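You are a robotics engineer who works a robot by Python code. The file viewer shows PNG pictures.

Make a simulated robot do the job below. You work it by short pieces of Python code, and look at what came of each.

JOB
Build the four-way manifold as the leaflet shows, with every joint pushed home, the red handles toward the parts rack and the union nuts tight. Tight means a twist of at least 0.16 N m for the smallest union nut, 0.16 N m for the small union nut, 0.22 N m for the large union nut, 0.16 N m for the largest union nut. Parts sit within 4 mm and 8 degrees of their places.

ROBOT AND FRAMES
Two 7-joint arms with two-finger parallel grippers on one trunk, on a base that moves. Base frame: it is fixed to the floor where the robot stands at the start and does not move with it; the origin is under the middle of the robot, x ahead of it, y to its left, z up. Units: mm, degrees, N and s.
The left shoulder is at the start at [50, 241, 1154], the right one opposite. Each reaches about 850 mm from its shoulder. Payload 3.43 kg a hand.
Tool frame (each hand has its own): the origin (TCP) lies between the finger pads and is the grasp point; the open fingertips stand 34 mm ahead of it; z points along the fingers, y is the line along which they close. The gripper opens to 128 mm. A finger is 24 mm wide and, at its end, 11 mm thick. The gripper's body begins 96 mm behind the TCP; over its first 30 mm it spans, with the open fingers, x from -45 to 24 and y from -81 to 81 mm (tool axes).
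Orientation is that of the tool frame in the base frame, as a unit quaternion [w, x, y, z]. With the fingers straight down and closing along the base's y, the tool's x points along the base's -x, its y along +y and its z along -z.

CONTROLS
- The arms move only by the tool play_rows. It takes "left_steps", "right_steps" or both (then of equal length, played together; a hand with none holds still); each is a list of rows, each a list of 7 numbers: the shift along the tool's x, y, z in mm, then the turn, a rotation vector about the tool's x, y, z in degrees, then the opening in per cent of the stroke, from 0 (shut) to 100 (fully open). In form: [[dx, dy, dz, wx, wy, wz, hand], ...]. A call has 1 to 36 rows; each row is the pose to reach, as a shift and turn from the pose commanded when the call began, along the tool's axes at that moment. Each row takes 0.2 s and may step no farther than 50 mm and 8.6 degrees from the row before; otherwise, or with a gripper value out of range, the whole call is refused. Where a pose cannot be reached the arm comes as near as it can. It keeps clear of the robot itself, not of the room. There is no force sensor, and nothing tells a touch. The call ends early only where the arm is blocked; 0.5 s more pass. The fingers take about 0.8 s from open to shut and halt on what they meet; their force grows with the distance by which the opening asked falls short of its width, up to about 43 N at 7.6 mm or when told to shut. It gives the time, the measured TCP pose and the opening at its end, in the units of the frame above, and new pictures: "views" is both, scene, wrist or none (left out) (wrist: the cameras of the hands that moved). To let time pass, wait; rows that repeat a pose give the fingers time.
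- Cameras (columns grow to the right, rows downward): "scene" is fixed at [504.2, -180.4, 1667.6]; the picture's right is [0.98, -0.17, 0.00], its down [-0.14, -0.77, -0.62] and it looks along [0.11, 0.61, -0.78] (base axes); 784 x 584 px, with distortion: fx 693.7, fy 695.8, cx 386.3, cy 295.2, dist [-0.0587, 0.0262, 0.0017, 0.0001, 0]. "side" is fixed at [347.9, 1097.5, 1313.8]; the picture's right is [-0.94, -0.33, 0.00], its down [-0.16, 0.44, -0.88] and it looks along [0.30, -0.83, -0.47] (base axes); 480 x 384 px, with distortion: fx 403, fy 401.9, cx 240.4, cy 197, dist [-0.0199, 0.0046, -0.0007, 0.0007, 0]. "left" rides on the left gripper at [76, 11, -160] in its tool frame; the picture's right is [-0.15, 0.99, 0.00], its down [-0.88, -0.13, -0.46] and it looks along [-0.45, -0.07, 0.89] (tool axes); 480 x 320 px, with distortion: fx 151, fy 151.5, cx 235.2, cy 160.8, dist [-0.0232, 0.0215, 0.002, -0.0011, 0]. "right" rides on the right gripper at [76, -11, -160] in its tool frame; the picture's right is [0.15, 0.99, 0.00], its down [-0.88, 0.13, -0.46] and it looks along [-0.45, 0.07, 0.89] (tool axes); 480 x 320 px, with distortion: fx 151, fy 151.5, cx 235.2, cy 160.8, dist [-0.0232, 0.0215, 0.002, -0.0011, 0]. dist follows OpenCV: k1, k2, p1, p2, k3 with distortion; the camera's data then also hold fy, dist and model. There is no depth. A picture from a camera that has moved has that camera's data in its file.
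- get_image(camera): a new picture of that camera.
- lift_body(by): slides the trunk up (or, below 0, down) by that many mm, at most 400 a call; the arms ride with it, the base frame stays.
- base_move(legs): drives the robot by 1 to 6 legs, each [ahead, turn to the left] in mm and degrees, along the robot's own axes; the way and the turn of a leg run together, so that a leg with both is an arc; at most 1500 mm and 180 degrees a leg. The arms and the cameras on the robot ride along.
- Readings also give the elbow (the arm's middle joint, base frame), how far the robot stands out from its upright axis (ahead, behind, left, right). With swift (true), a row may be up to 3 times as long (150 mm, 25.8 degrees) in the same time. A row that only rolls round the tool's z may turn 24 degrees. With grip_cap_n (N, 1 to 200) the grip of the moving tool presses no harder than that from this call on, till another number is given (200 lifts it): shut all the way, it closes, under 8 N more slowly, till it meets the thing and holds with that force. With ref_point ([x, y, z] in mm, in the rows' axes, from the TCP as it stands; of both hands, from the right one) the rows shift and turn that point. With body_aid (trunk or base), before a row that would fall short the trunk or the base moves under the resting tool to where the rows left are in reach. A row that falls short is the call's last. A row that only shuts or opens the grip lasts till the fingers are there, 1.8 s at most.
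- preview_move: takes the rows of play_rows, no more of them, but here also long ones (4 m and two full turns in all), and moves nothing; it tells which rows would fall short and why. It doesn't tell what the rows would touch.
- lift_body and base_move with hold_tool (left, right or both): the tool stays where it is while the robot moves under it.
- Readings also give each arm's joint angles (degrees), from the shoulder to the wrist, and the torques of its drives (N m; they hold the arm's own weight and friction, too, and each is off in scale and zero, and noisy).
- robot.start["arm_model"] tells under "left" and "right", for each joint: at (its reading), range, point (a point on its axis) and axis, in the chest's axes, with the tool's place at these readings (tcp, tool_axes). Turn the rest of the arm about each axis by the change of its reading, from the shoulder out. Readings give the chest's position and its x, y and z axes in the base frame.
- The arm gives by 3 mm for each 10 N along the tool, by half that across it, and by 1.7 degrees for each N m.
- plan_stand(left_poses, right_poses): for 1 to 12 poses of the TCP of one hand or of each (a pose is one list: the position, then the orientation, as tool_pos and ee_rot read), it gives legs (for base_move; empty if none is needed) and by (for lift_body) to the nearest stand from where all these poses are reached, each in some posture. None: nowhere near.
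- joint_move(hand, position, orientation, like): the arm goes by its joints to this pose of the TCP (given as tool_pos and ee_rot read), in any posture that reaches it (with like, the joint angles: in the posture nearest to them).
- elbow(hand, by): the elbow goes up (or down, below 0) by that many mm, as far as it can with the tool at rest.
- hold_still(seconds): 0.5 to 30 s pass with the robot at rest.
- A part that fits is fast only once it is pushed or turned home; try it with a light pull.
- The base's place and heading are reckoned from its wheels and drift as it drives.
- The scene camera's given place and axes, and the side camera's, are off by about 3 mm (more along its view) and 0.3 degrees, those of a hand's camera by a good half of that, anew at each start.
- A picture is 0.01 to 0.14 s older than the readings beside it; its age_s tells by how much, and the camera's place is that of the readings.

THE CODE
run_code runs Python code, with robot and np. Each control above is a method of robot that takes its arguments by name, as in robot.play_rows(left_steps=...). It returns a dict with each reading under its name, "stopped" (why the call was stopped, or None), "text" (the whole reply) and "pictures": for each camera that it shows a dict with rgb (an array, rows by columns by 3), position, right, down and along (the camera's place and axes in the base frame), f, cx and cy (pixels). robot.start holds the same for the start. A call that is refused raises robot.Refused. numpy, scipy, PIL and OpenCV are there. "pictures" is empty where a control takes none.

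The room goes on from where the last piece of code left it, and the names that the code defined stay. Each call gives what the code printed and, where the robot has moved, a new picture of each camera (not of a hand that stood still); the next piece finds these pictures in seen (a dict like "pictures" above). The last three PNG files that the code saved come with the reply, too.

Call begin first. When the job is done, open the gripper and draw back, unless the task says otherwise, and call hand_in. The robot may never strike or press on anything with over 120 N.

Request:
begin()

```text
The code runs in /workdir/runs/start0.
clock: 0.0
left_tool_pos: [339.6, 387.7, 1086.3]
left_ee_rot: [0.0, 0.001, 1.0, -0.001]
left_grip_width: 128.0
left_joint angles: [1.0, 117.4, 14.8, 114.1, 121.3, -92.0, 28.1]
left_joint torques: [6.39, 8.62, 3.78, -3.83, -0.06, 0.0, -0.07]
left_elbow: [65.1, 511.8, 1301.1]
right_tool_pos: [441.2, 18.1, 1068.1]
right_ee_rot: [0.001, 0.0, 1.0, -0.001]
right_grip_width: 128.1
right_joint angles: [99.7, 6.3, -74.8, 80.6, 97.1, -107.5, 76.7]
right_joint torques: [19.55, 1.11, 7.57, 0.06, -0.11, -0.06, 0.01]
right_elbow: [353.3, -257.3, 1208.7]
trunk travel left (down, up): [-325.0, 76.0]
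robot x, y, heading: [-2.1, 4.6, 0.1]
stands out: [485.0, 280.0, 587.0, 319.0]
chest position: [0.4, -0.6, 1153.0]
chest axes: [[1.0, 0.0, 0.0], [0.0, 1.0, 0.0], [0.0, 0.0, 1.0]]
at 0 s; pictures: scene, right, left, side
```

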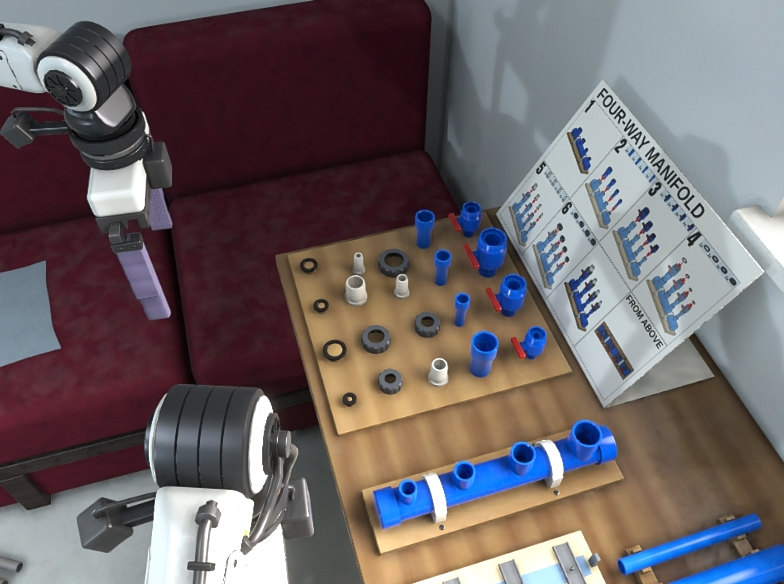

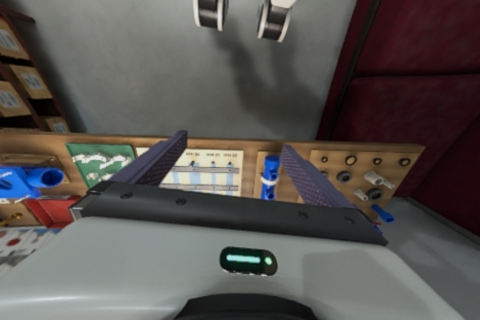

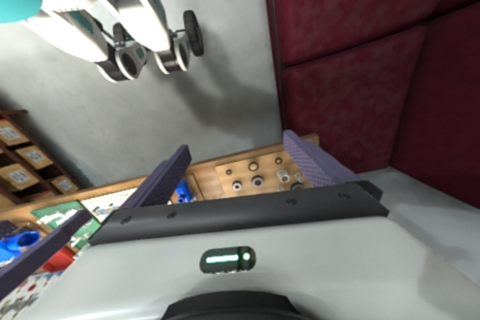

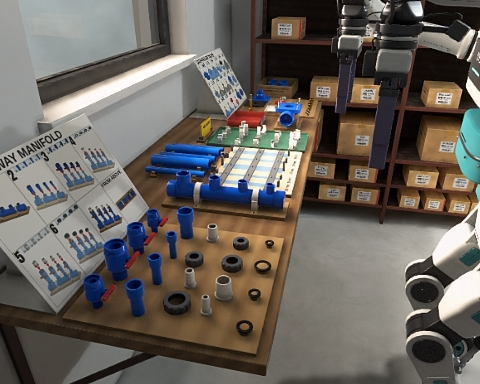

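```python
import cv2, os, json
from PIL import Image
print(robot.start.keys())
P=robot.start['pictures']
for k,v in P.items():
    print(k,{a:(b if a!='rgb' else b.shape) for a,b in v.items()})
print(json.dumps(robot.start['arm_model'],default=lambda o:o.tolist()))
def crop(rgb,x0,y0,x1,y1,s,name):
    im=Image.fromarray(rgb[y0:y1,x0:x1]).resize((int((x1-x0)*s),int((y1-y0)*s)),Image.LANCZOS); im.save(name)
crop(P['scene']['rgb'],480,70,780,420,3.5,'a.png')
crop(P['scene']['rgb'],270,180,640,570,3,'b.png')
crop(P['side']['rgb'],0,100,320,384,3.5,'c.png')
print(os.getcwd(),os.listdir('.'))
```

```text
dict_keys(['stopped', 'text', 'clock', 'left_tool_pos', 'left_ee_rot', 'left_grip_width', 'left_joint angles', 'left_joint torques', 'left_elbow', 'right_tool_pos', 'right_ee_rot', 'right_grip_width', 'right_joint angles', 'right_joint torques', 'right_elbow', 'trunk travel left (down, up)', 'robot x, y, heading', 'stands out', 'chest position', 'chest axes', 'pictures', 'arm_model'])
scene {'position': array([ 504.2, -180.4, 1667.6]), 'right': array([ 0.9848, -0.1737,  0.    ]), 'down': array([-0.1359, -0.7708, -0.6224]), 'along': array([ 0.1081,  0.613 , -0.7827]), 'f': 693.7, 'cx': 386.3, 'cy': 295.2, 'fy': 695.8, 'dist': array([-0.0587,  0.0262,  0.0017,  0.0001,  0.    ]), 'model': 'radial', 'age_s': 0.05, 'rgb': (584, 784, 3)}
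right {'position': array([ 364.5,    6.1, 1226.2]), 'right': array([-0.1466,  0.9892,  0.001 ]), 'down': array([0.8804, 0.13  , 0.456 ]), 'along': array([ 0.451 ,  0.0678, -0.89  ]), 'f': 151.0, 'cx': 235.2, 'cy': 160.8, 'fy': 151.5, 'dist': array([-0.0232,  0.0215,  0.002 , -0.0011,  0.    ]), 'model': 'radial', 'age_s': 0.037, 'rgb': (320, 480, 3)}
left {'position': array([ 262.5,  399.9, 1245.6]), 'right': array([0.1459, 0.9893, 0.    ]), 'down': array([ 0.8806, -0.1299,  0.4556]), 'along': array([ 0.4508, -0.0664, -0.8902]), 'f': 151.0, 'cx': 235.2, 'cy': 160.8, 'fy': 151.5, 'dist': array([-0.0232,  0.0215,  0.002 , -0.0011,  0.    ]), 'model': 'radial', 'age_s': 0.05, 'rgb': (320, 480, 3)}
side {'position': array([ 347.9, 1097.5, 1313.8]), 'right': array([-0.9424, -0.3344,  0.    ]), 'down': array([-0.1561,  0.4398, -0.8844]), 'along': array([ 0.2957, -0.8335, -0.4667]), 'f': 403.0, 'cx': 240.4, 'cy': 197.0, 'fy': 401.9, 'dist': array([-0.0199,  0.0046, -0.0007,  0.0007,  0.    ]), 'model': 'radial', 'age_s': 0.025, 'rgb': (384, 480, 3)}
{"left": {"at": [0.99, 117.4, 14.79, 114.11, 121.31, -91.95, 28.05], "range": [[-66.0, 170.0], [-23.0, 147.0], [-147.0, 147.0], [2.0, 144.0], [-164.0, 164.0], [-115.0, 115.0], [-172.0, 172.0]], "point": [[50.0, 176.8, 0.0], [50.0, 241.2, 0.0], [49.3, 323.7, 42.8], [66.8, 514.0, 147.5], [159.2, 484.1, 161.2], [339.1, 388.3, 168.1], [339.1, 388.3, 113.1]], "axis": [[0.0, -1.0, 0.0], [0.9999, 0.0, 0.0172], [0.0079, -0.8878, -0.4602], [0.2701, 0.445, -0.8538], [-0.882, 0.47, -0.0341], [-0.4703, -0.8825, -0.0001], [0.0, 0.0, 1.0]], "slides": [false, false, false, false, false, false, false], "tcp": [339.1, 388.3, -67.9], "tool_axes": [[-1.0, 0.0, 0.0], [0.0, 1.0, 0.0], [0.0, 0.0, -1.0]]}, "right": {"at": [99.66, 6.25, -74.76, 80.56, 97.11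, -107.47, 76.7], "range": [[-66.0, 170.0], [-23.0, 147.0], [-147.0, 147.0], [2.0, 144.0], [-164.0, 164.0], [-115.0, 115.0], [-172.0, 172.0]], "point": [[50.0, -176.7, 0.0], [50.0, -241.1, 0.0], [141.1, -251.3, 15.5], [355.0, -255.7, 57.2], [395.2, -171.9, 88.4], [440.0, 17.4, 149.7], [440.0, 17.4, 94.7]], "axis": [[0.0, -1.0, 0.0], [0.1677, 0.0, -0.9858], [0.98, -0.1089, 0.1667], [-0.1901, -0.2613, 0.9464], [0.2195, 0.9282, 0.3004], [0.9731, -0.2305, 0.0011], [0.0011, -0.0001, -1.0]], "slides": [false, false, false, false, false, false, false], "tcp": [440.2, 17.4, -86.3], "tool_axes": [[-1.0, 0.0005, -0.0011], [0.0005, 1.0, -0.0001], [0.0011, -0.0001, -1.0]]}}
/workdir/runs/start0 ['now.json', '.link', '.new', 'a.png', '.mark', 'c.png', '.shown', 'printed.txt', 'pics', 'b.png']
at 0 s; pictures: a.png, b.png, c.png
```

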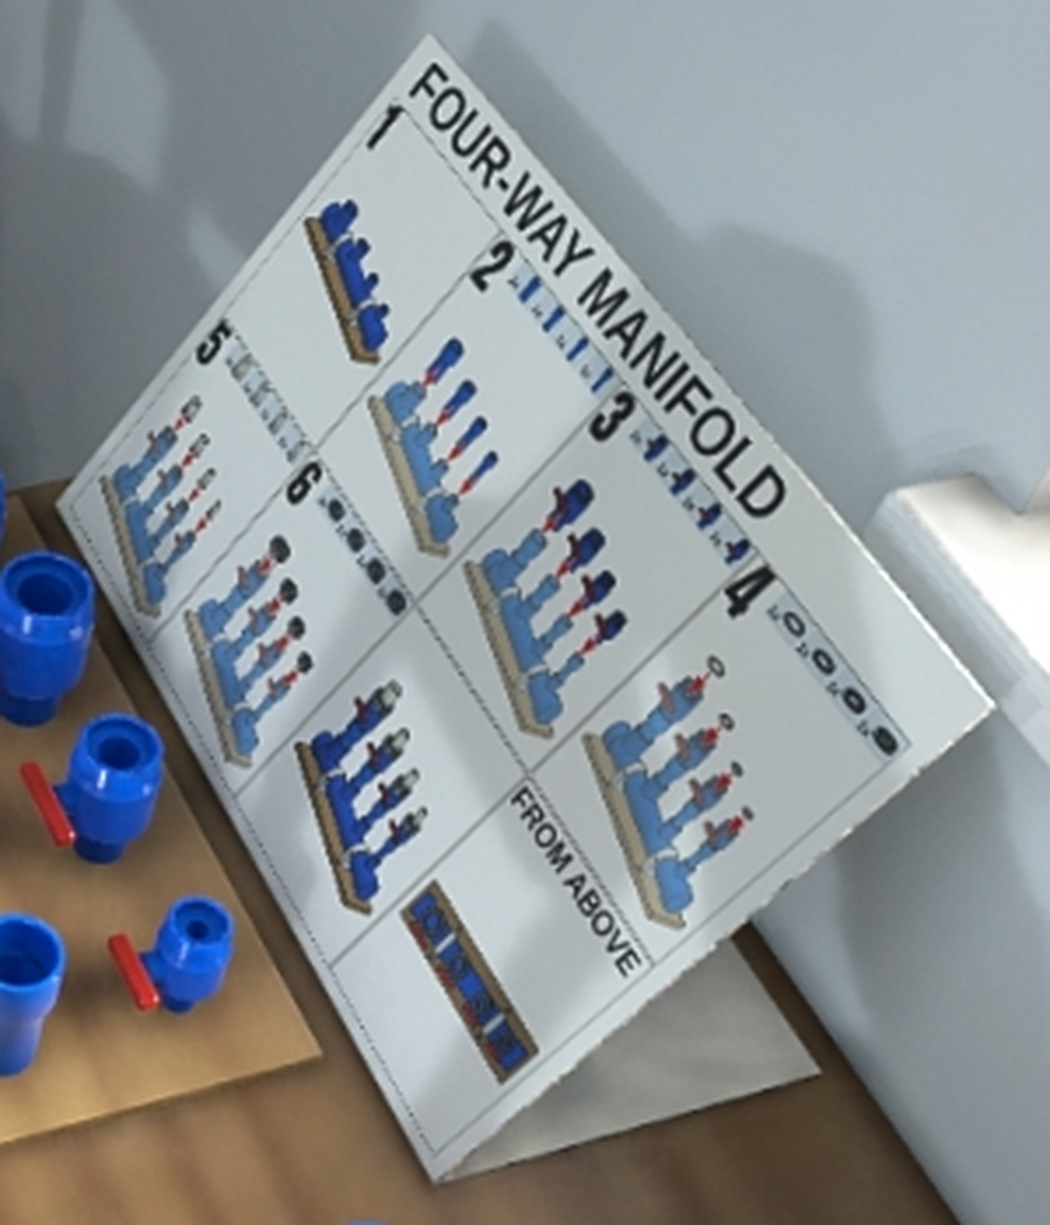

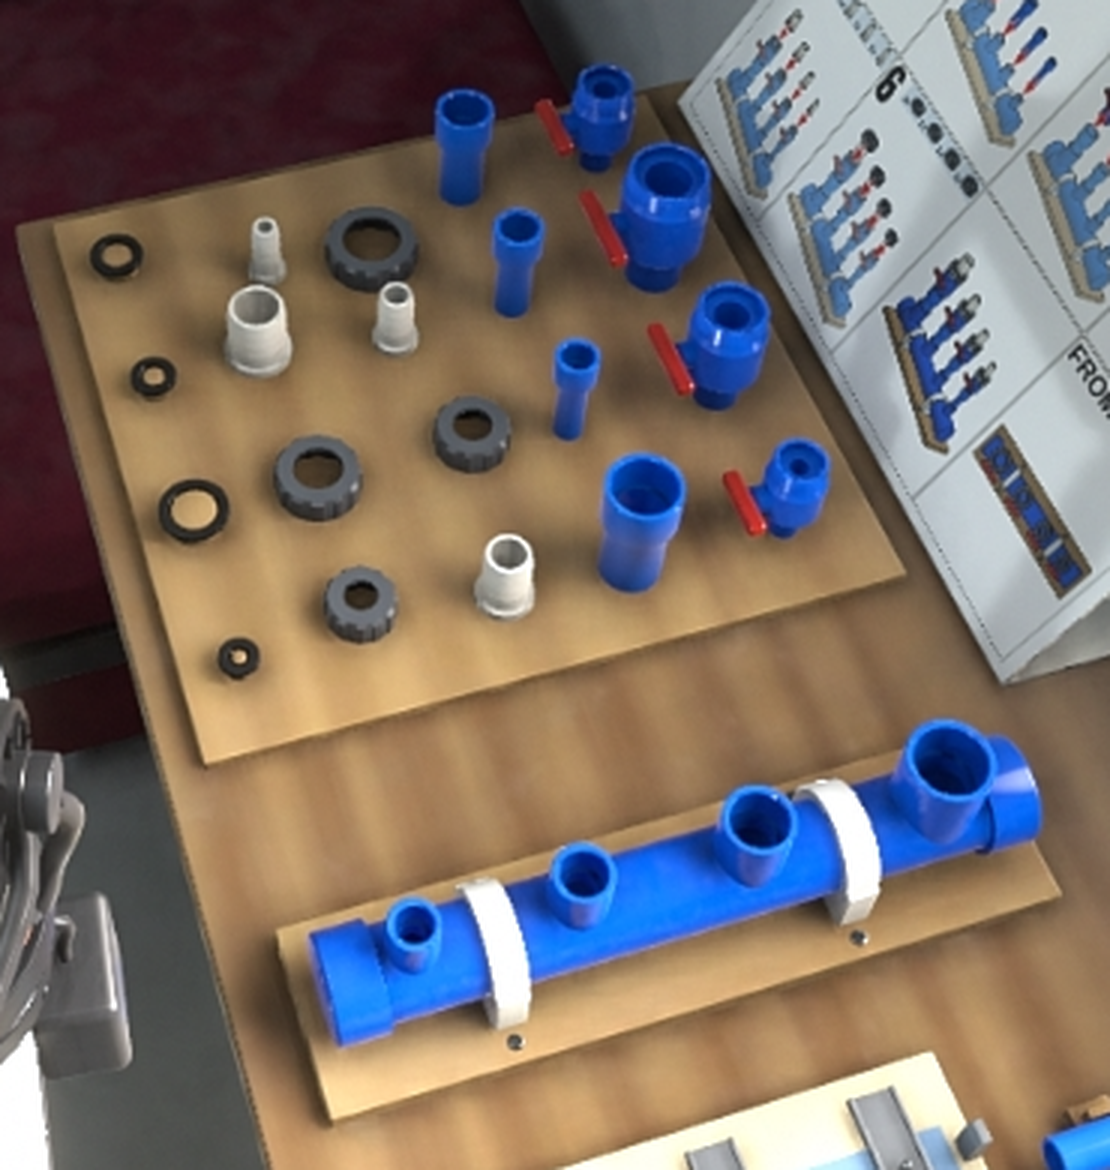

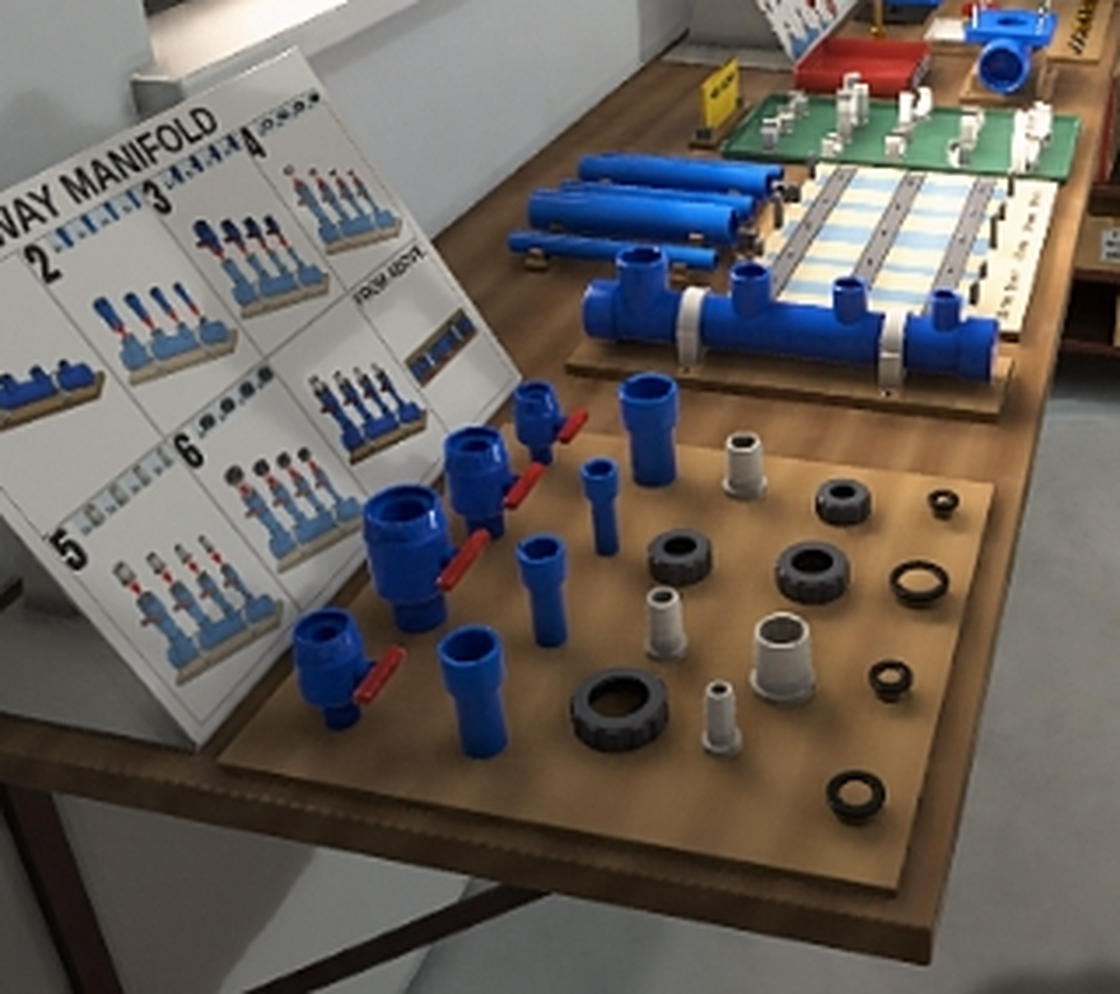

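```python
from scipy.spatial.transform import Rotation as Rot
from scipy.optimize import least_squares
np.set_printoptions(precision=2,suppress=True,linewidth=160)
def camR(c):
    R=np.array([c['right'],c['down'],c['along']],float)
    u,s,vt=np.linalg.svd(R); return u@vt
def camK(c): return np.array([[c['f'],0,c['cx']],[0,c['fy'],c['cy']],[0,0,1.]])
def proj(c,X):
    X=np.asarray(X,float); sh=X.shape
    Y=(X.reshape(-1,3)-c['position'])@camR(c).T
    x=Y[:,0]/Y[:,2]; y=Y[:,1]/Y[:,2]
    k1,k2,p1,p2,k3=c['dist']; r2=x*x+y*y
    f=1+k1*r2+k2*r2**2+k3*r2**3
    xd=x*f+2*p1*x*y+p2*(r2+2*x*x); yd=y*f+p1*(r2+2*y*y)+2*p2*x*y
    return np.stack([c['f']*xd+c['cx'],c['fy']*yd+c['cy']],-1).reshape(sh[:-1]+(2,))
def ray(c,uv):
    p=cv2.undistortPointsIter(np.array(uv,float).reshape(-1,1,2),camK(c),np.array(c['dist'],float),None,None,(3,100,1e-9)).reshape(-1,2)
    d=np.c_[p,np.ones(len(p))]@camR(c); d/=np.linalg.norm(d,axis=1)[:,None]
    return d[0] if np.ndim(uv)==1 else d
def onz(c,uv,z):
    d=ray(c,uv); return c['position']+d*((z-c['position'][2])/d[...,2])[...,None]
def tri(obs):
    A=np.zeros((3,3));b=np.zeros(3)
    for c,uv in obs:
        d=ray(c,uv); M=np.eye(3)-np.outer(d,d); A+=M; b+=M@c['position']
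    X=np.linalg.solve(A,b)
    return X,[np.round(proj(c,X)-uv,1) for c,uv in obs]
S0=P['scene'];D0=P['side']
def sb(x,y): return (270+(x+.5)/3-.5,180+(y+.5)/3-.5)
def sc(x,y): return ((x+.5)/3.5-.5,100+(y+.5)/3.5-.5)
pts={'sock4':((950,760),(642,254)),'sock3':((759,818),(750,269)),'sock2':((582,872),(850,285)),'sock1':((413,921),(947,295)),
'ris4':((644,487),(648,384)),'ris3':((464,107),(470,644)),'ris2':((519,225),(540,547)),'ris1':((577,356),(599,467)),
'val4':((668,172),(404,503)),'val3':((732,306),(476,439)),'val2':((605,83),(325,624)),'val1':((802,459),(535,391)),
'tail4':((256,306),(782,629)),'tail3':((509,553),(743,440)),'tail2':((396,294),(663,596)),'tail1':((265,227),(719,689)),
'nut4':((371,238),(619,696)),'nut3':((317,467),(812,560)),'nut2':((472,423),(679,546)),'nut1':((360,593),(843,492)),
'seal4':((194,509),(919,579)),'seal3':((116,254),(856,793)),'seal2':((153,375),(890,676)),'seal1':((239,656),(943,499)),
'boardA':((205,764),(993,483)),'boardB':((53,224),(897,885)),'boardC':((643,97),(218,762)),
'baseA':((276,930),(1001,411)),'baseB':((985,738),(566,361))}
W={}
for k,(a,b) in pts.items():
    X,e=tri([(S0,sb(*a)),(D0,sc(*b))]); W[k]=X; print(k,X,e)
def sa(x,y): return (480+(x+.5)/3.5-.5,70+(y+.5)/3.5-.5)
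print(tri([(S0,sa(993,708)),(D0,sc(296,46))]))
print(tri([(S0,sa(438,1184)),(D0,sc(521,381))]))
print(tri([(S0,sa(56,501)),(D0,sc(197,747))]))
src=np.float32([sa(431,35),sa(993,708),sa(438,1184),sa(56,501)])
H=cv2.getPerspectiveTransform(src,np.float32([[0,0],[1400,0],[1400,1000],[0,1000]]))
Image.fromarray(cv2.warpPerspective(S0['rgb'],H,(1400,1000),flags=cv2.INTER_CUBIC)).save('a.png')
```

```text
sock4 [836.7  188.68 852.26] [array([ 1.6, -1.1]), array([0.8, 0.4])]
sock3 [747.89 178.77 848.67] [array([ 1.9, -1.1]), array([0.9, 0.4])]
sock2 [668.18 170.11 843.87] [array([ 1.9, -1. ]), array([1. , 0.3])]
sock1 [593.41 161.14 843.62] [array([ 1.8, -0.8]), array([0.9, 0.2])]
ris4 [746.4  358.84 841.41] [array([ 2. , -1.3]), array([1.3, 0.6])]
ris3 [714.31 628.54 838.28] [array([ 1.4, -1. ]), array([1.5, 0.6])]
ris2 [725.73 539.26 835.24] [array([ 1.5, -1. ]), array([1.3, 0.6])]
ris1 [736.12 449.43 832.16] [array([ 1.8, -1.2]), array([1.4, 0.6])]
val4 [808.43 548.09 852.1 ] [array([ 1.2, -1. ]), array([1.1, 0.5])]
val3 [818.87 459.5  841.9 ] [array([ 0.9, -0.7]), array([0.7, 0.4])]
val2 [798.27 637.19 834.69] [array([ 1.2, -1. ]), array([1.3, 0.6])]
val1 [830.68 370.25 826.6 ] [array([ 0.9, -0.6]), array([0.6, 0.3])]
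tail4 [581.44 529.68 808.59] [array([ 1.9, -0.9]), array([1.7, 0.5])]
tail3 [680.29 353.78 807.99] [array([ 1.8, -1. ]), array([1.2, 0.4])]
tail2 [656.65 525.28 808.3 ] [array([ 1.7, -1. ]), array([1.5, 0.5])]
tail1 [594.67 585.44 808.04] [array([ 1.9, -0.9]), array([1.8, 0.6])]
nut4 [654.52 586.61 785.97] [array([ 1.7, -1. ]), array([1.7, 0.6])]
nut3 [598.97 436.25 785.75] [array([ 2.1, -1. ]), array([1.6, 0.5])]
nut2 [683.53 450.35 785.31] [array([ 1.7, -1. ]), array([1.3, 0.5])]
nut1 [607.01 357.78 784.96] [array([ 1.9, -0.8]), array([1.3, 0.3])]
seal4 [533.08 424.96 780.07] [array([ 2.2, -0.8]), array([1.7, 0.4])]
seal3 [511.85 604.31 780.3 ] [array([ 2.1, -0.8]), array([2.1, 0.5])]
seal2 [522.57 514.99 780.08] [array([ 2.2, -0.8]), array([1.9, 0.4])]
seal1 [543.48 335.76 779.77] [array([ 2.2, -0.8]), array([1.4, 0.3])]
boardA [520.17 287.37 767.45] [array([ 2.6, -0.9]), array([1.6, 0.3])]
boardB [477.98 643.15 769.22] [array([ 1.9, -0.6]), array([2.1, 0.5])]
boardC [841.99 687.22 767.77] [array([ 1.3, -1.1]), array([1.5, 0.7])]
baseA [538.9  197.12 772.03] [array([ 1.5, -0.5]), array([0.8, 0.1])]
baseB [889.62 233.6  769.46] [array([ 0.7, -0.5]), array([0.4, 0.2])]
(array([1060.76,  280.17, 1024.47]), [array([ 0.9, -0.9]), array([0.5, 0.4])])
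(array([913.77, 263.35, 761.94]), [array([ 0.9, -0.6]), array([0.5, 0.3])])
(array([862.01, 681.57, 767.18]), [array([ 0.9, -0.8]), array([1.1, 0.5])])
at 0 s; pictures: a.png
```

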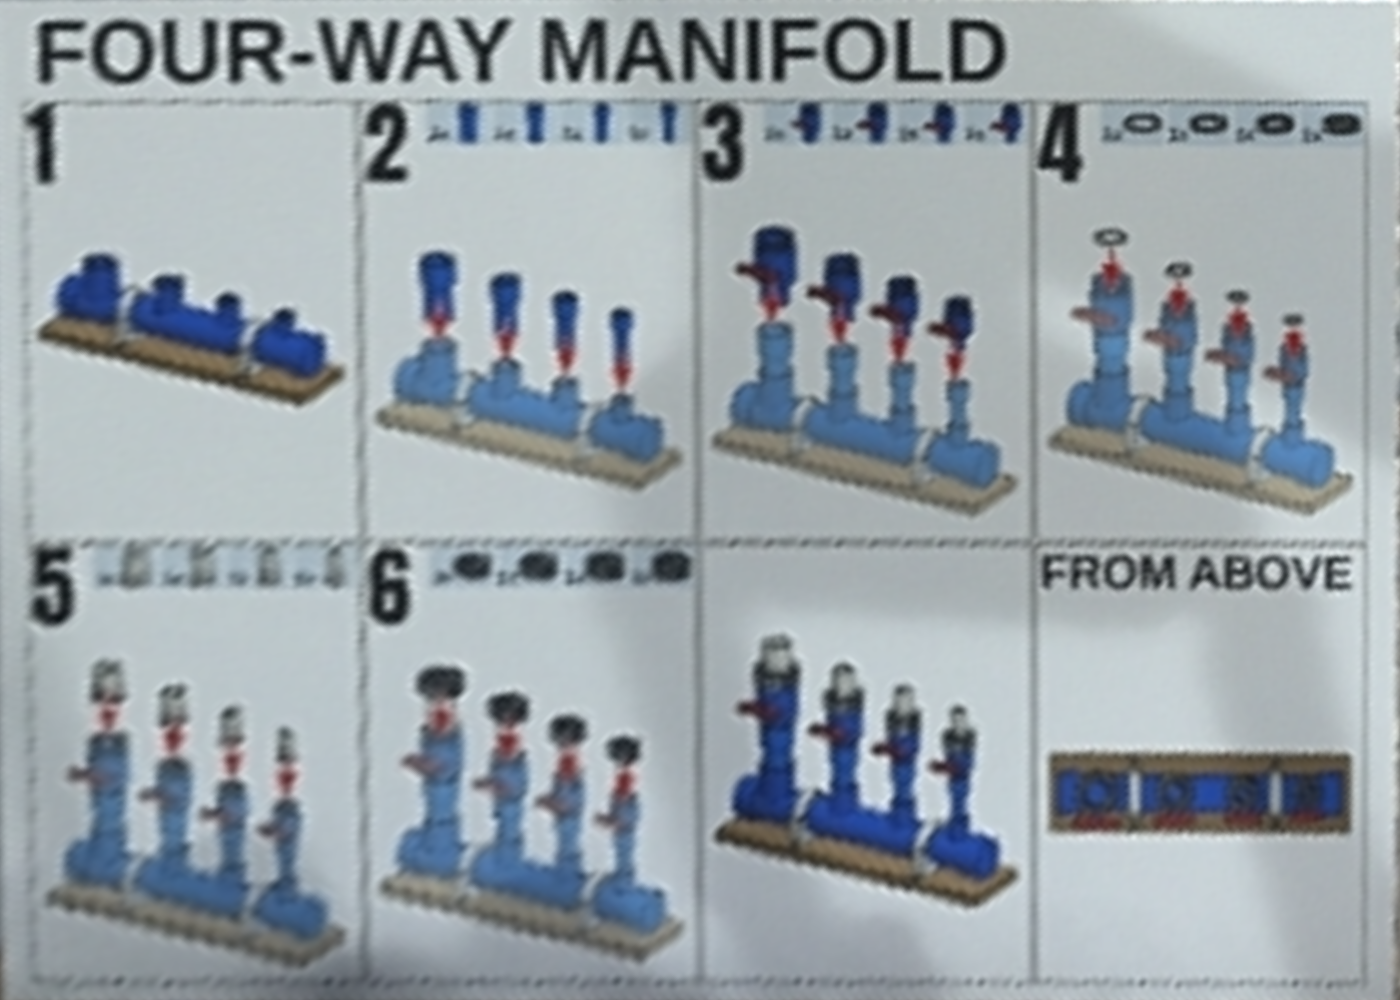

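```python
def q_of(R):
    q=Rot.from_matrix(R).as_quat(); return [q[3],q[0],q[1],q[2]]
def R_of(q): return Rot.from_quat([q[1],q[2],q[3],q[0]]).as_matrix()
R0=np.diag([-1.,1,-1])
def Rz(a): return Rot.from_euler('z',a,degrees=True).as_matrix()
def Rdown(yaw): return Rz(yaw)@R0
poses=[list(p)+q_of(Rdown(y)) for p,y in [((798,637,830),6.5),((798,637,950),6.5),((830,370,820),6.5),((837,189,900),6.5),((837,189,1040),6.5),((837,189,960),-83.5),((593,161,900),6.5),((593,161,1040),6.5),((593,161,960),-83.5),((512,604,805),6.5),((543,335,805),6.5)]]
print(robot.plan_stand(left_poses=poses)['text'])
print(robot.plan_stand(right_poses=poses)['text'])
L0=P['left'];Rr0=P['right']
crop(L0['rgb'],0,0,480,320,2.5,'a.png');crop(Rr0['rgb'],0,0,480,320,2.5,'b.png');crop(D0['rgb'],280,0,480,384,3,'c.png')
print(tri([(L0,(125,80)),(Rr0,(210,29))]),tri([(L0,(172,72)),(Rr0,(272,40))]))
print(onz(L0,(200,55),0), onz(S0,(276,257),765),onz(S0,(361,583),765))
```

```text
legs: [[0.0, 26.6], [335.4, 0.0], [0.0, -26.6]]
by: 0.0
legs: [[0.0, 76.0], [309.2, 0.0], [0.0, 14.0]]
by: 0.0
(array([ 171.53, -129.18,  410.13]), [array([0.8, 1. ]), array([-0.2, -1.5])]) (array([180.39, 129.61, 468.75]), [array([0.9, 1.5]), array([ 0.1, -2. ])])
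[ 52.02 187.3    0.  ] [454.4  643.38 765.  ] [517.4   77.87 765.  ]
at 0 s; pictures: scene, side, a.png, b.png, c.png
```

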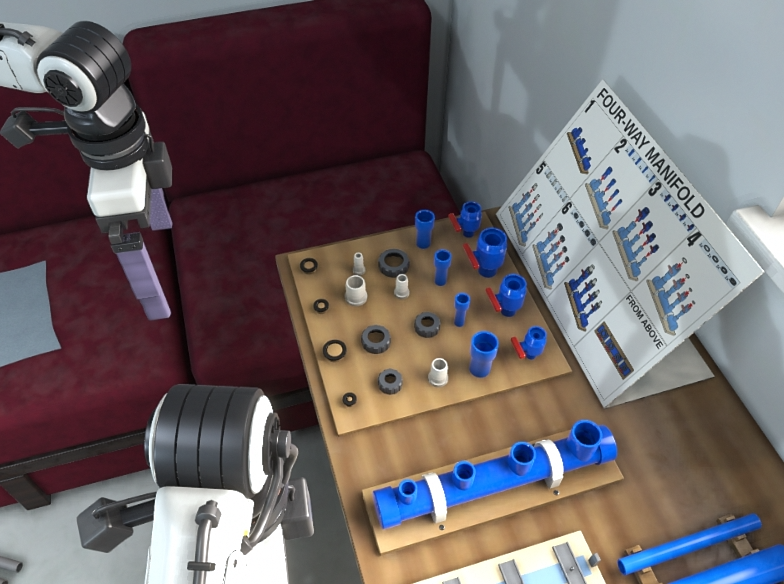

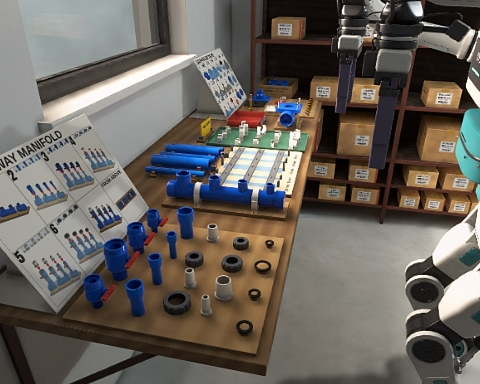

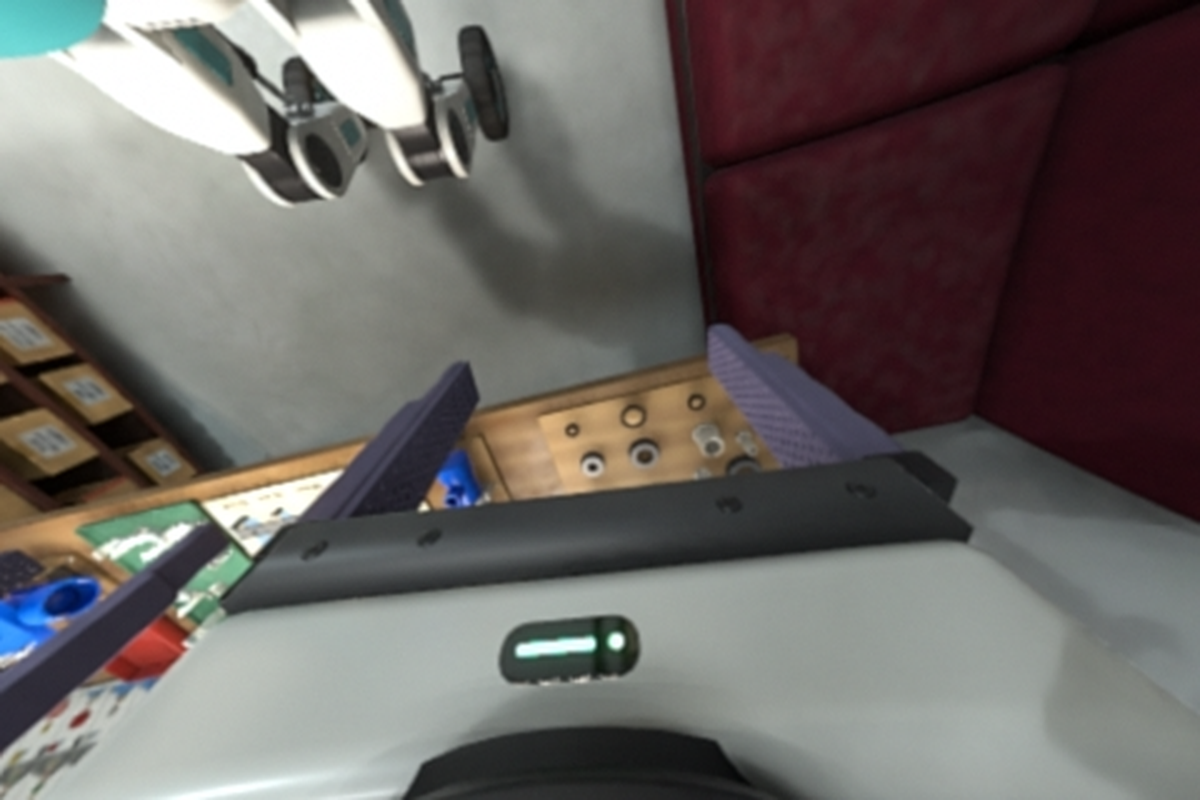

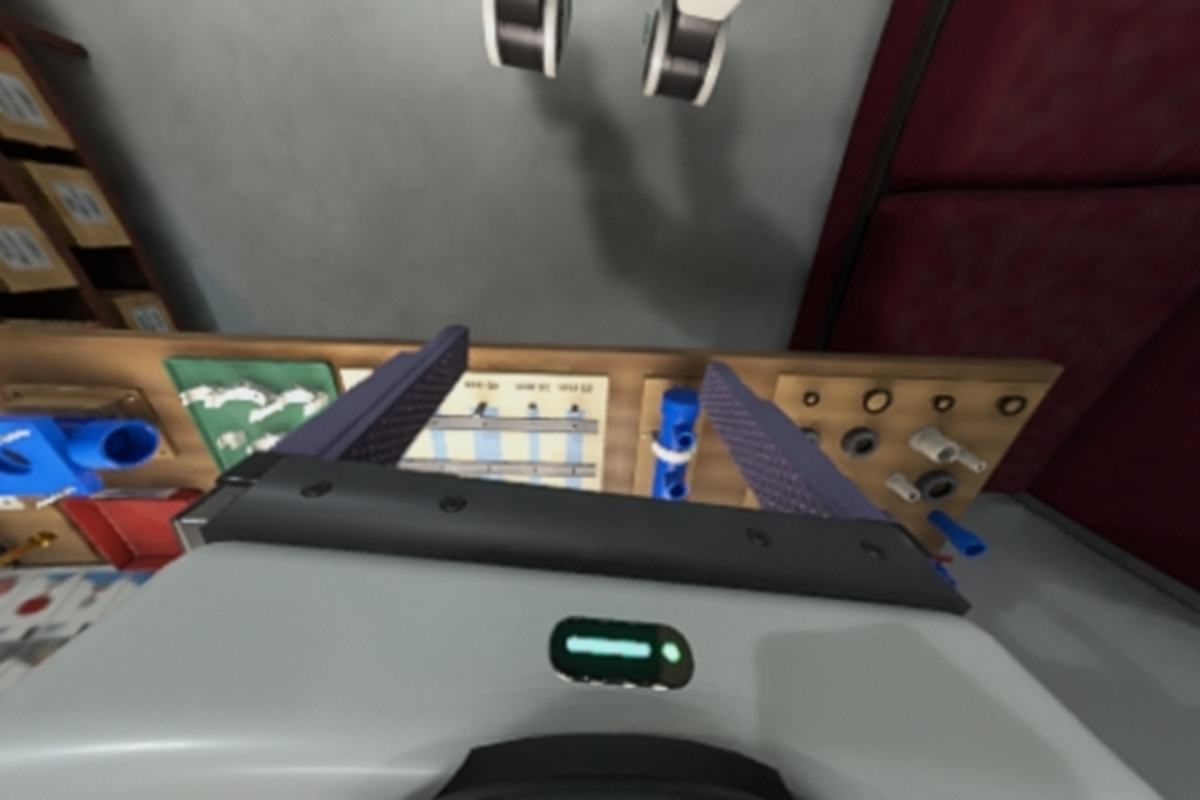

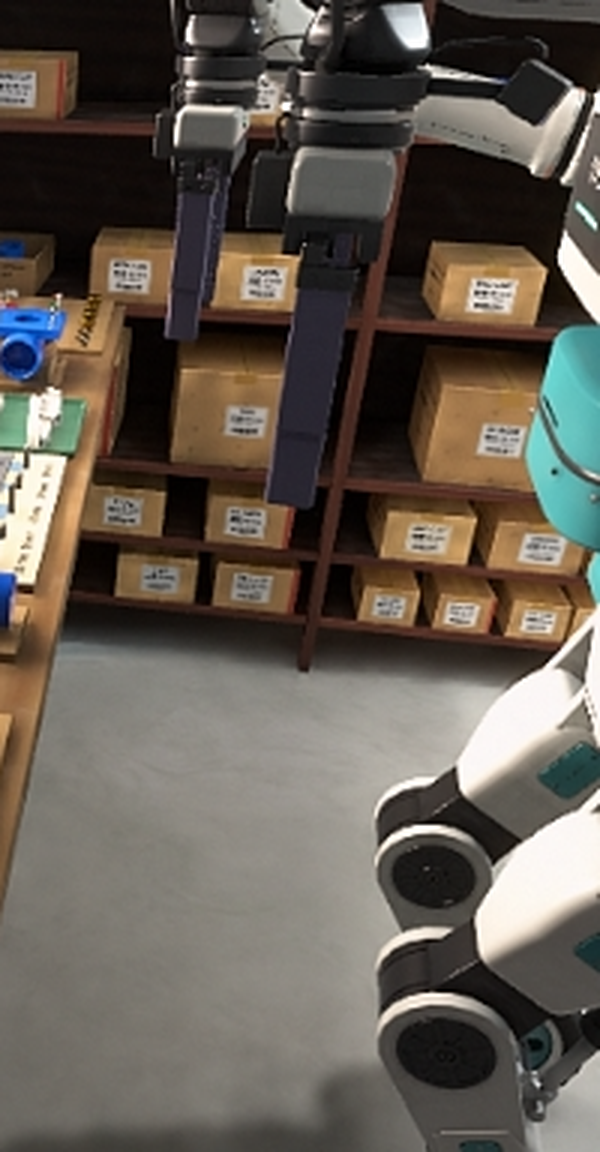

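```python
AM=robot.start['arm_model']
def fk(h,q,full=False):
    m=AM[h]; R=np.eye(3); t=np.zeros(3); pts=[];axs=[]
    for i in range(7):
        p=np.array(m['point'][i]);a=np.array(m['axis'][i]);a=a/np.linalg.norm(a)
        pts.append(R@p+t);axs.append(R@a)
        Ri=Rot.from_rotvec(a*np.radians(q[i]-m['at'][i])).as_matrix()
        t=t+R@(p-Ri@p); R=R@Ri
    p=R@np.array(m['tcp'])+t; Rt=R@np.array(m['tool_axes']).T
    return (p,Rt,np.array(pts),np.array(axs)) if full else (p,Rt)
pt=np.array(AM['left']['point'])
print(np.linalg.norm(pt[3]-pt[1]),np.linalg.norm(pt[5]-pt[3]))
for e in [2,10,20,30,40,60,90]:
    q=list(AM['left']['at']);q[3]=e;_,_,pp,_=fk('left',q,True);print(e,np.linalg.norm(pp[5]-pp[1]))
print(onz(L0,(283,68),450),onz(L0,(283,68),400),tri([(L0,(283,68)),(S0,(186,385))]))
for bx,by,hd in [(300,150,0),(320,160,6.5),(330,170,0),(310,180,-5)]:
    sh=np.array([bx,by,1154])+Rz(hd)@np.array([50,241,0])
    print(bx,by,hd,sh,[int(np.linalg.norm(np.array(p[:3])+[0,0,236]-sh)) for p in poses])
```

```text
310.5774138600552 300.6195935064779
2 610.4914822121121
10 611.0524359725895
20 607.5694169007841
30 599.4636871903274
40 586.796988400008
60 548.200658480517
90 459.59453029741593
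[229.97 624.31 450.  ] [227.92 638.41 400.  ] (array([226.67, 628.49, 430.48]), [array([-0.3, -0.6]), array([ 1.2, -0.8])])
300 150 0 [ 350.  391. 1154.] [518, 512, 490, 527, 541, 528, 335, 356, 337, 290, 230]
320 160 6.5 [ 342.4   405.11 1154.  ] [518, 512, 498, 540, 553, 541, 350, 370, 352, 284, 240]
330 170 0 [ 380.  411. 1154.] [483, 476, 462, 508, 522, 509, 328, 350, 331, 259, 212]
310 180 -5 [ 380.81  415.73 1154.  ] [480, 473, 462, 509, 523, 511, 332, 353, 334, 255, 213]
at 0 s; pictures: none, as the robot has not moved
```

```python
r=robot.base_move(legs=[[0,25],[309,0],[0,-25]])
print(r['text'])
```

```text
clock: 4.7
left_tool_pos: [610.4, 521.7, 1086.2]
left_ee_rot: [0.0, -0.006, 1.0, 0.0]
left_grip_width: 128.0
left_joint angles: [0.8, 117.6, 14.9, 114.0, 121.4, -91.9, 28.0]
left_joint torques: [6.78, 8.17, 3.42, -3.49, -0.11, 0.01, -0.06]
left_elbow: [335.7, 643.0, 1305.2]
right_tool_pos: [716.1, 153.5, 1067.4]
right_ee_rot: [0.001, -0.006, 1.0, -0.001]
right_grip_width: 128.1
right_joint angles: [99.6, 6.2, -74.7, 80.6, 97.1, -107.5, 76.8]
right_joint torques: [20.32, 0.89, 7.02, -0.85, -0.26, -0.23, -0.02]
right_elbow: [634.9, -118.2, 1210.9]
trunk travel left (down, up): [-325.0, 76.0]
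robot x, y, heading: [276.4, 126.5, 0.8]
stands out: [485.0, 280.0, 587.0, 319.0]
chest position: [276.6, 129.6, 1154.3]
chest axes: [[0.9999, 0.0122, 0.0001], [-0.0122, 0.9999, -0.0003], [-0.0001, 0.0003, 1.0]]
at 5 s; pictures: scene, right, left, side
```

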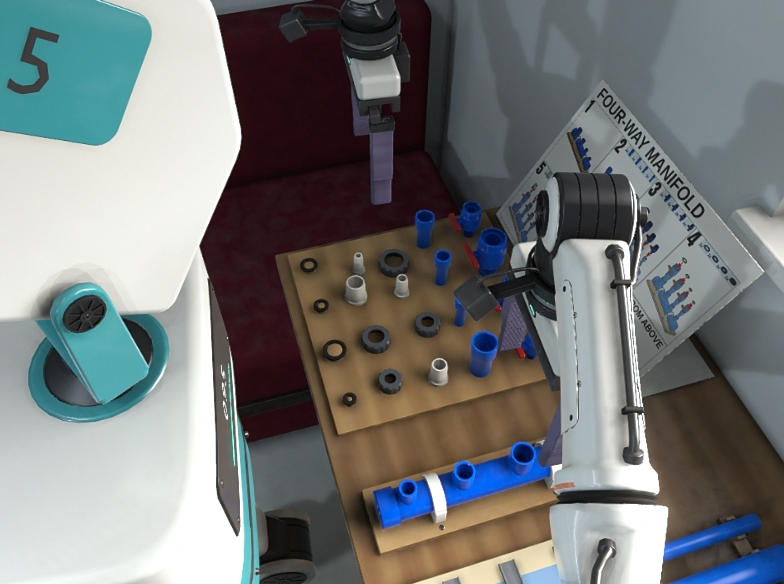

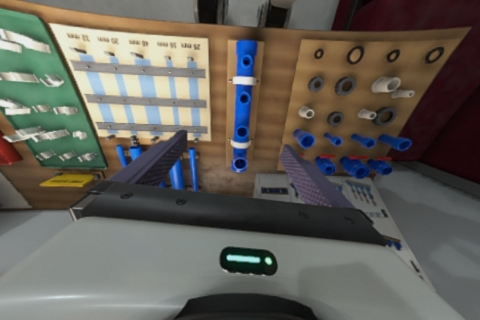

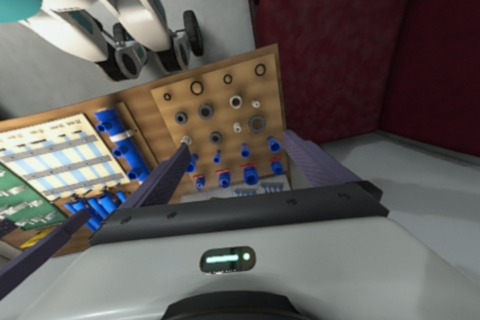

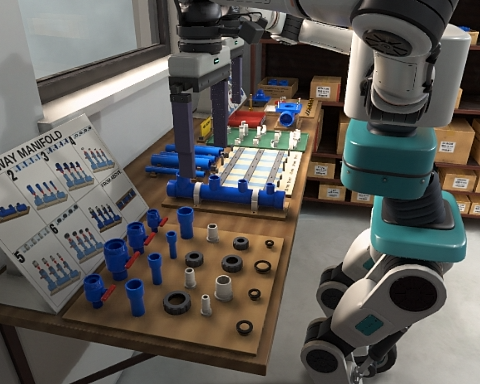

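```python
ST={'r':r}; GR={'left':100.,'right':100.}; CMD={}
def meas(h='left',r=None):
    r=r or ST['r']; return np.array(r[h+'_tool_pos'],float),R_of(np.array(r[h+'_ee_rot'])/np.linalg.norm(r[h+'_ee_rot']))
for h in GR: CMD[h]=meas(h)
def yaw_of(R):
    M=R@R0.T; return np.degrees(np.arctan2(M[1,0],M[0,0]))
def tilt_of(R): return np.degrees(R[:2,2])
def rep(h='left',tag=''):
    r=ST['r'];p,R=meas(h)
    print(tag,h[0],'p',p,'yaw %.1f'%yaw_of(R),'tilt',tilt_of(R),'cmd-p',CMD[h][0]-p,'g',r[h+'_grip_width'],'q',r[h+'_joint angles'],'tq',r[h+'_joint torques'],'chz',r['chest position'][2],r['stopped'] or '')
def mkrows(h,wps,step=30,astep=7,grip=None):
    p0,Rc=CMD[h]; rows=[]; pp,Rp=p0,Rc; g=GR[h] if grip is None else grip
    for p,R in wps:
        p=np.array(p,float); rv=Rot.from_matrix(Rp.T@R).as_rotvec()
        n=max(1,int(np.ceil(max(np.linalg.norm(p-pp)/step,np.degrees(np.linalg.norm(rv))/astep)-1e-6)))
        for i in range(1,n+1):
            pi=pp+(p-pp)*i/n; Ri=Rp@Rot.from_rotvec(rv*i/n).as_matrix(); rows.append((pi,Ri,g))
        pp,Rp=p,R
    return rows
def torows(h,rows):
    p0,Rc=CMD[h]
    return [[float(v) for v in list(Rc.T@(p-p0))+list(np.degrees(Rot.from_matrix(Rc.T@R).as_rotvec()))+[g]] for p,R,g in rows]
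def play(h,rows,views='none',**kw):
    i=0
    while i<len(rows):
        n=min(36,len(rows)-i)
        while n>1 and Rot.from_matrix(CMD[h][1].T@rows[i+n-1][1]).magnitude()>np.radians(170): n-=1
        # keep each chunk under a half turn
        for k in range(n):
            if Rot.from_matrix(CMD[h][1].T@rows[i+k][1]).magnitude()>np.radians(150): n=k+1;break
        ch=rows[i:i+n]; i+=n
        a={h+'_steps':torows(h,ch)}
        if views!='none' and i>=len(rows): a['views']=views
        r=getattr(robot,'play_rows')(**a,**kw); ST['r']=r
        CMD[h]=(ch[-1][0].copy(),ch[-1][1].copy()); GR[h]=ch[-1][2]
        if r['stopped']:
            print('STOPPED',r['stopped']); print(r['text']); CMD[h]=meas(h); raise RuntimeError('stopped')
    return r
def go(h,p=None,R=None,step=30,astep=7,grip=None,hold=0,**kw):
    p=CMD[h][0] if p is None else p; R=CMD[h][1] if R is None else R
    rows=mkrows(h,[(p,R)],step,astep,grip); rows+=[rows[-1]]*hold
    return play(h,rows,**kw)
def prev(h,wps):
    rows=mkrows(h,wps,150,40); return robot.preview_move(**{h+'_steps':torows(h,rows)})['text']
print(prev('right',[((640,-330,1080),Rdown(-20))]))
go('right',(640,-330,1080),Rdown(-20),step=40); rep('right'); print(ST['r']['text'])
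```

```text
every row is in reach
 r p [ 638.2 -331.  1080.9] yaw -19.9 tilt [-0.09  0.13] cmd-p [ 1.8  1.  -0.9] g 128.1 q [119.8, 83.3, -92.7, 102.8, 100.3, -115.4, 42.4] tq [7.78, -3.17, 6.97, -0.15, -0.3, -0.08, 0.06] chz 1158.9 
clock: 7.9
left_tool_pos: [611.2, 522.3, 1087.5]
left_ee_rot: [0.0, -0.006, 1.0, 0.0]
left_grip_width: 128.0
left_joint angles: [0.7, 117.1, 14.7, 114.4, 120.8, -91.6, 28.3]
left_joint torques: [5.55, 7.76, 3.32, -3.52, -0.05, 0.04, -0.06]
left_elbow: [338.2, 646.0, 1307.7]
right_tool_pos: [638.2, -331.0, 1080.9]
right_ee_rot: [-0.001, 0.173, 0.985, 0.001]
right_grip_width: 128.1
right_joint angles: [119.8, 83.3, -92.7, 102.8, 100.3, -115.4, 42.4]
right_joint torques: [7.78, -3.17, 6.97, -0.15, -0.3, -0.08, 0.06]
right_elbow: [384.8, -417.2, 1185.1]
right joints allow a turn about the tool's z of: [130.0, -210.0]
trunk travel left (down, up): [-325.0, 76.0]
robot x, y, heading: [276.4, 126.5, 0.8]
stands out: [405.0, 280.0, 588.0, 603.0]
chest position: [277.0, 130.0, 1158.9]
chest axes: [[0.9999, 0.0117, -0.0004], [-0.0117, 0.9999, -0.0001], [0.0004, 0.0001, 1.0]]
at 8 s; pictures: scene, right, side
```

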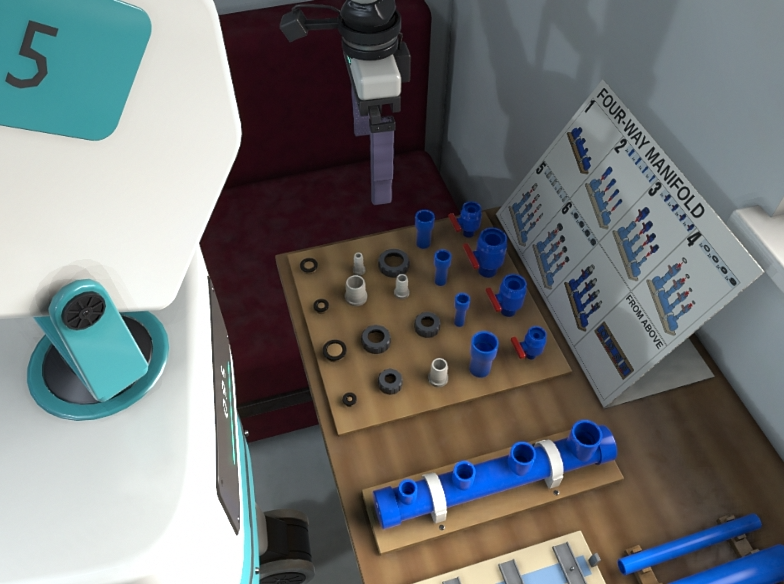

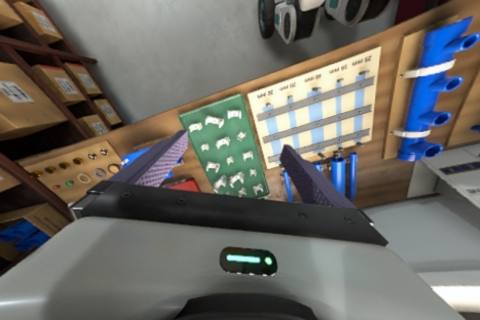

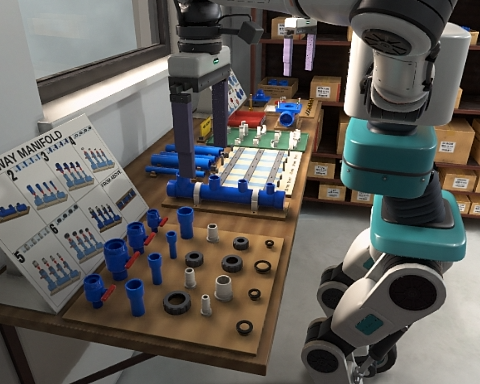

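```python
CMD['left']=meas('left')
SV=[]
def snap(h='left',store=None):
    r=robot.get_image(camera=h); c=dict(r['pictures'][h]); 
    if h+'_tool_pos' in r: ST['r']={**ST['r'],**{k:v for k,v in r.items() if k not in('stopped',)}}
    if h in('left','right'): c['tp'],c['tR']=meas(h); c['q']=ST['r'][h+'_joint angles']; c['g']=ST['r'][h+'_grip_width']
    c['cam']=h
    if store is not None: store.append(c)
    return c
def sheet(ims,name,cols=2,s=1.0):
    ims=[cv2.resize(i,None,fx=s,fy=s,interpolation=cv2.INTER_CUBIC) if s!=1 else i for i in ims]
    h=max(i.shape[0] for i in ims);w=max(i.shape[1] for i in ims);n=(len(ims)+cols-1)//cols
    o=np.zeros((h*n,w*cols,3),np.uint8)
    for k,i in enumerate(ims): o[k//cols*h:k//cols*h+i.shape[0],k%cols*w:k%cols*w+i.shape[1]]=i
    Image.fromarray(o).save(name)
for p,y in [((640,560,930),6.5),((760,570,930),6.5),((780,400,930),6.5),((650,390,930),6.5),((660,190,930),6.5),((810,200,930),6.5)]:
    go('left',p,Rdown(y),step=40); rep(); snap('left',SV)
sheet([c['rgb'][:220] for c in SV],'a.png',2,1.7)
print(ST['r']['text'])
```

```text
l p [639.3 559.5 928.2] yaw 6.3 tilt [0.11 0.01] cmd-p [0.7 0.5 1.8] g 128.0 q [-17.8, 109.4, 6.7, 113.6, 102.7, -71.9, 31.4] tq [6.97, 9.88, 4.64, -1.87, 0.0, -0.06, -0.02] chz 1159.1 
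 l p [758.1 570.8 929.5] yaw 6.3 tilt [0.11 0.01] cmd-p [ 1.9 -0.8  0.5] g 128.0 q [-49.1, 128.1, 26.9, 84.6, 119.0, -66.3, 18.5] tq [12.4, 5.49, 4.23, -3.76, -0.03, -0.04, -0.07] chz 1159.1 
 l p [779.  399.7 928.6] yaw 6.4 tilt [-0.13  0.22] cmd-p [1.  0.3 1.4] g 128.0 q [-56.3, 144.8, 39.2, 90.9, 119.8, -63.4, 41.8] tq [15.24, 1.9, 3.93, -3.3, -0.07, 0.05, -0.08] chz 1158.8 
 l p [649.3 391.2 927.4] yaw 6.4 tilt [0.23 0.01] cmd-p [ 0.7 -1.2  2.6] g 128.0 q [-40.8, 134.6, 30.4, 123.0, 109.7, -57.6, 60.0] tq [9.84, 4.22, 3.8, -3.01, 0.03, -0.07, -0.1] chz 1158.8 
 l p [655.  255.  930.9] yaw 6.4 tilt [0.11 0.01] cmd-p [  5.  -65.   -0.9] g 128.0 q [-65.9, 146.9, 64.6, 117.5, 103.1, -71.0, 83.5] tq [13.13, 0.02, 3.86, -1.89, -0.15, 0.17, -0.13] chz 1157.0 
 l p [664.6 257.8 930.2] yaw 6.3 tilt [-0.11 -0.01] cmd-p [145.4 -57.8  -0.2] g 128.0 q [-66.1, 147.0, 64.4, 115.3, 103.7, -71.2, 81.1] tq [12.63, 0.2, 3.83, -1.88, -0.08, 0.1, -0.01] chz 1157.0 
clock: 15.9
left_tool_pos: [664.6, 257.8, 930.2]
left_ee_rot: [-0.001, -0.055, 0.998, 0.0]
left_grip_width: 128.0
left_joint angles: [-66.1, 147.0, 64.4, 115.3, 103.7, -71.2, 81.1]
left_joint torques: [12.63, 0.2, 3.83, -1.88, -0.08, 0.1, -0.01]
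left_elbow: [570.0, 528.0, 1260.2]
left hand out of reach, approached as far as the arm can: row 1 (row 1: joint 1, 2 at its end (1 is at the shoulder); short by 28.0 mm and 0.0 degrees)
right_tool_pos: [638.0, -330.1, 1080.6]
right_ee_rot: [-0.002, 0.173, 0.985, 0.0]
right_grip_width: 128.1
right_joint angles: [119.8, 83.2, -92.6, 102.8, 100.2, -115.5, 42.5]
right_joint torques: [9.0, -4.13, 7.33, -0.66, -0.12, -0.18, 0.0]
right_elbow: [382.5, -414.9, 1184.3]
left joints allow a turn about the tool's z of: [250.0, -90.0]
trunk travel left (down, up): [-330.0, 71.0]
robot x, y, heading: [276.4, 126.4, 0.8]
stands out: [437.0, 280.0, 463.0, 603.0]
chest position: [276.6, 129.7, 1157.0]
chest axes: [[0.9999, 0.0117, -0.0003], [-0.0117, 0.9999, 0.0], [0.0003, 0.0, 1.0]]
at 16 s; pictures: scene, left, side, a.png
```

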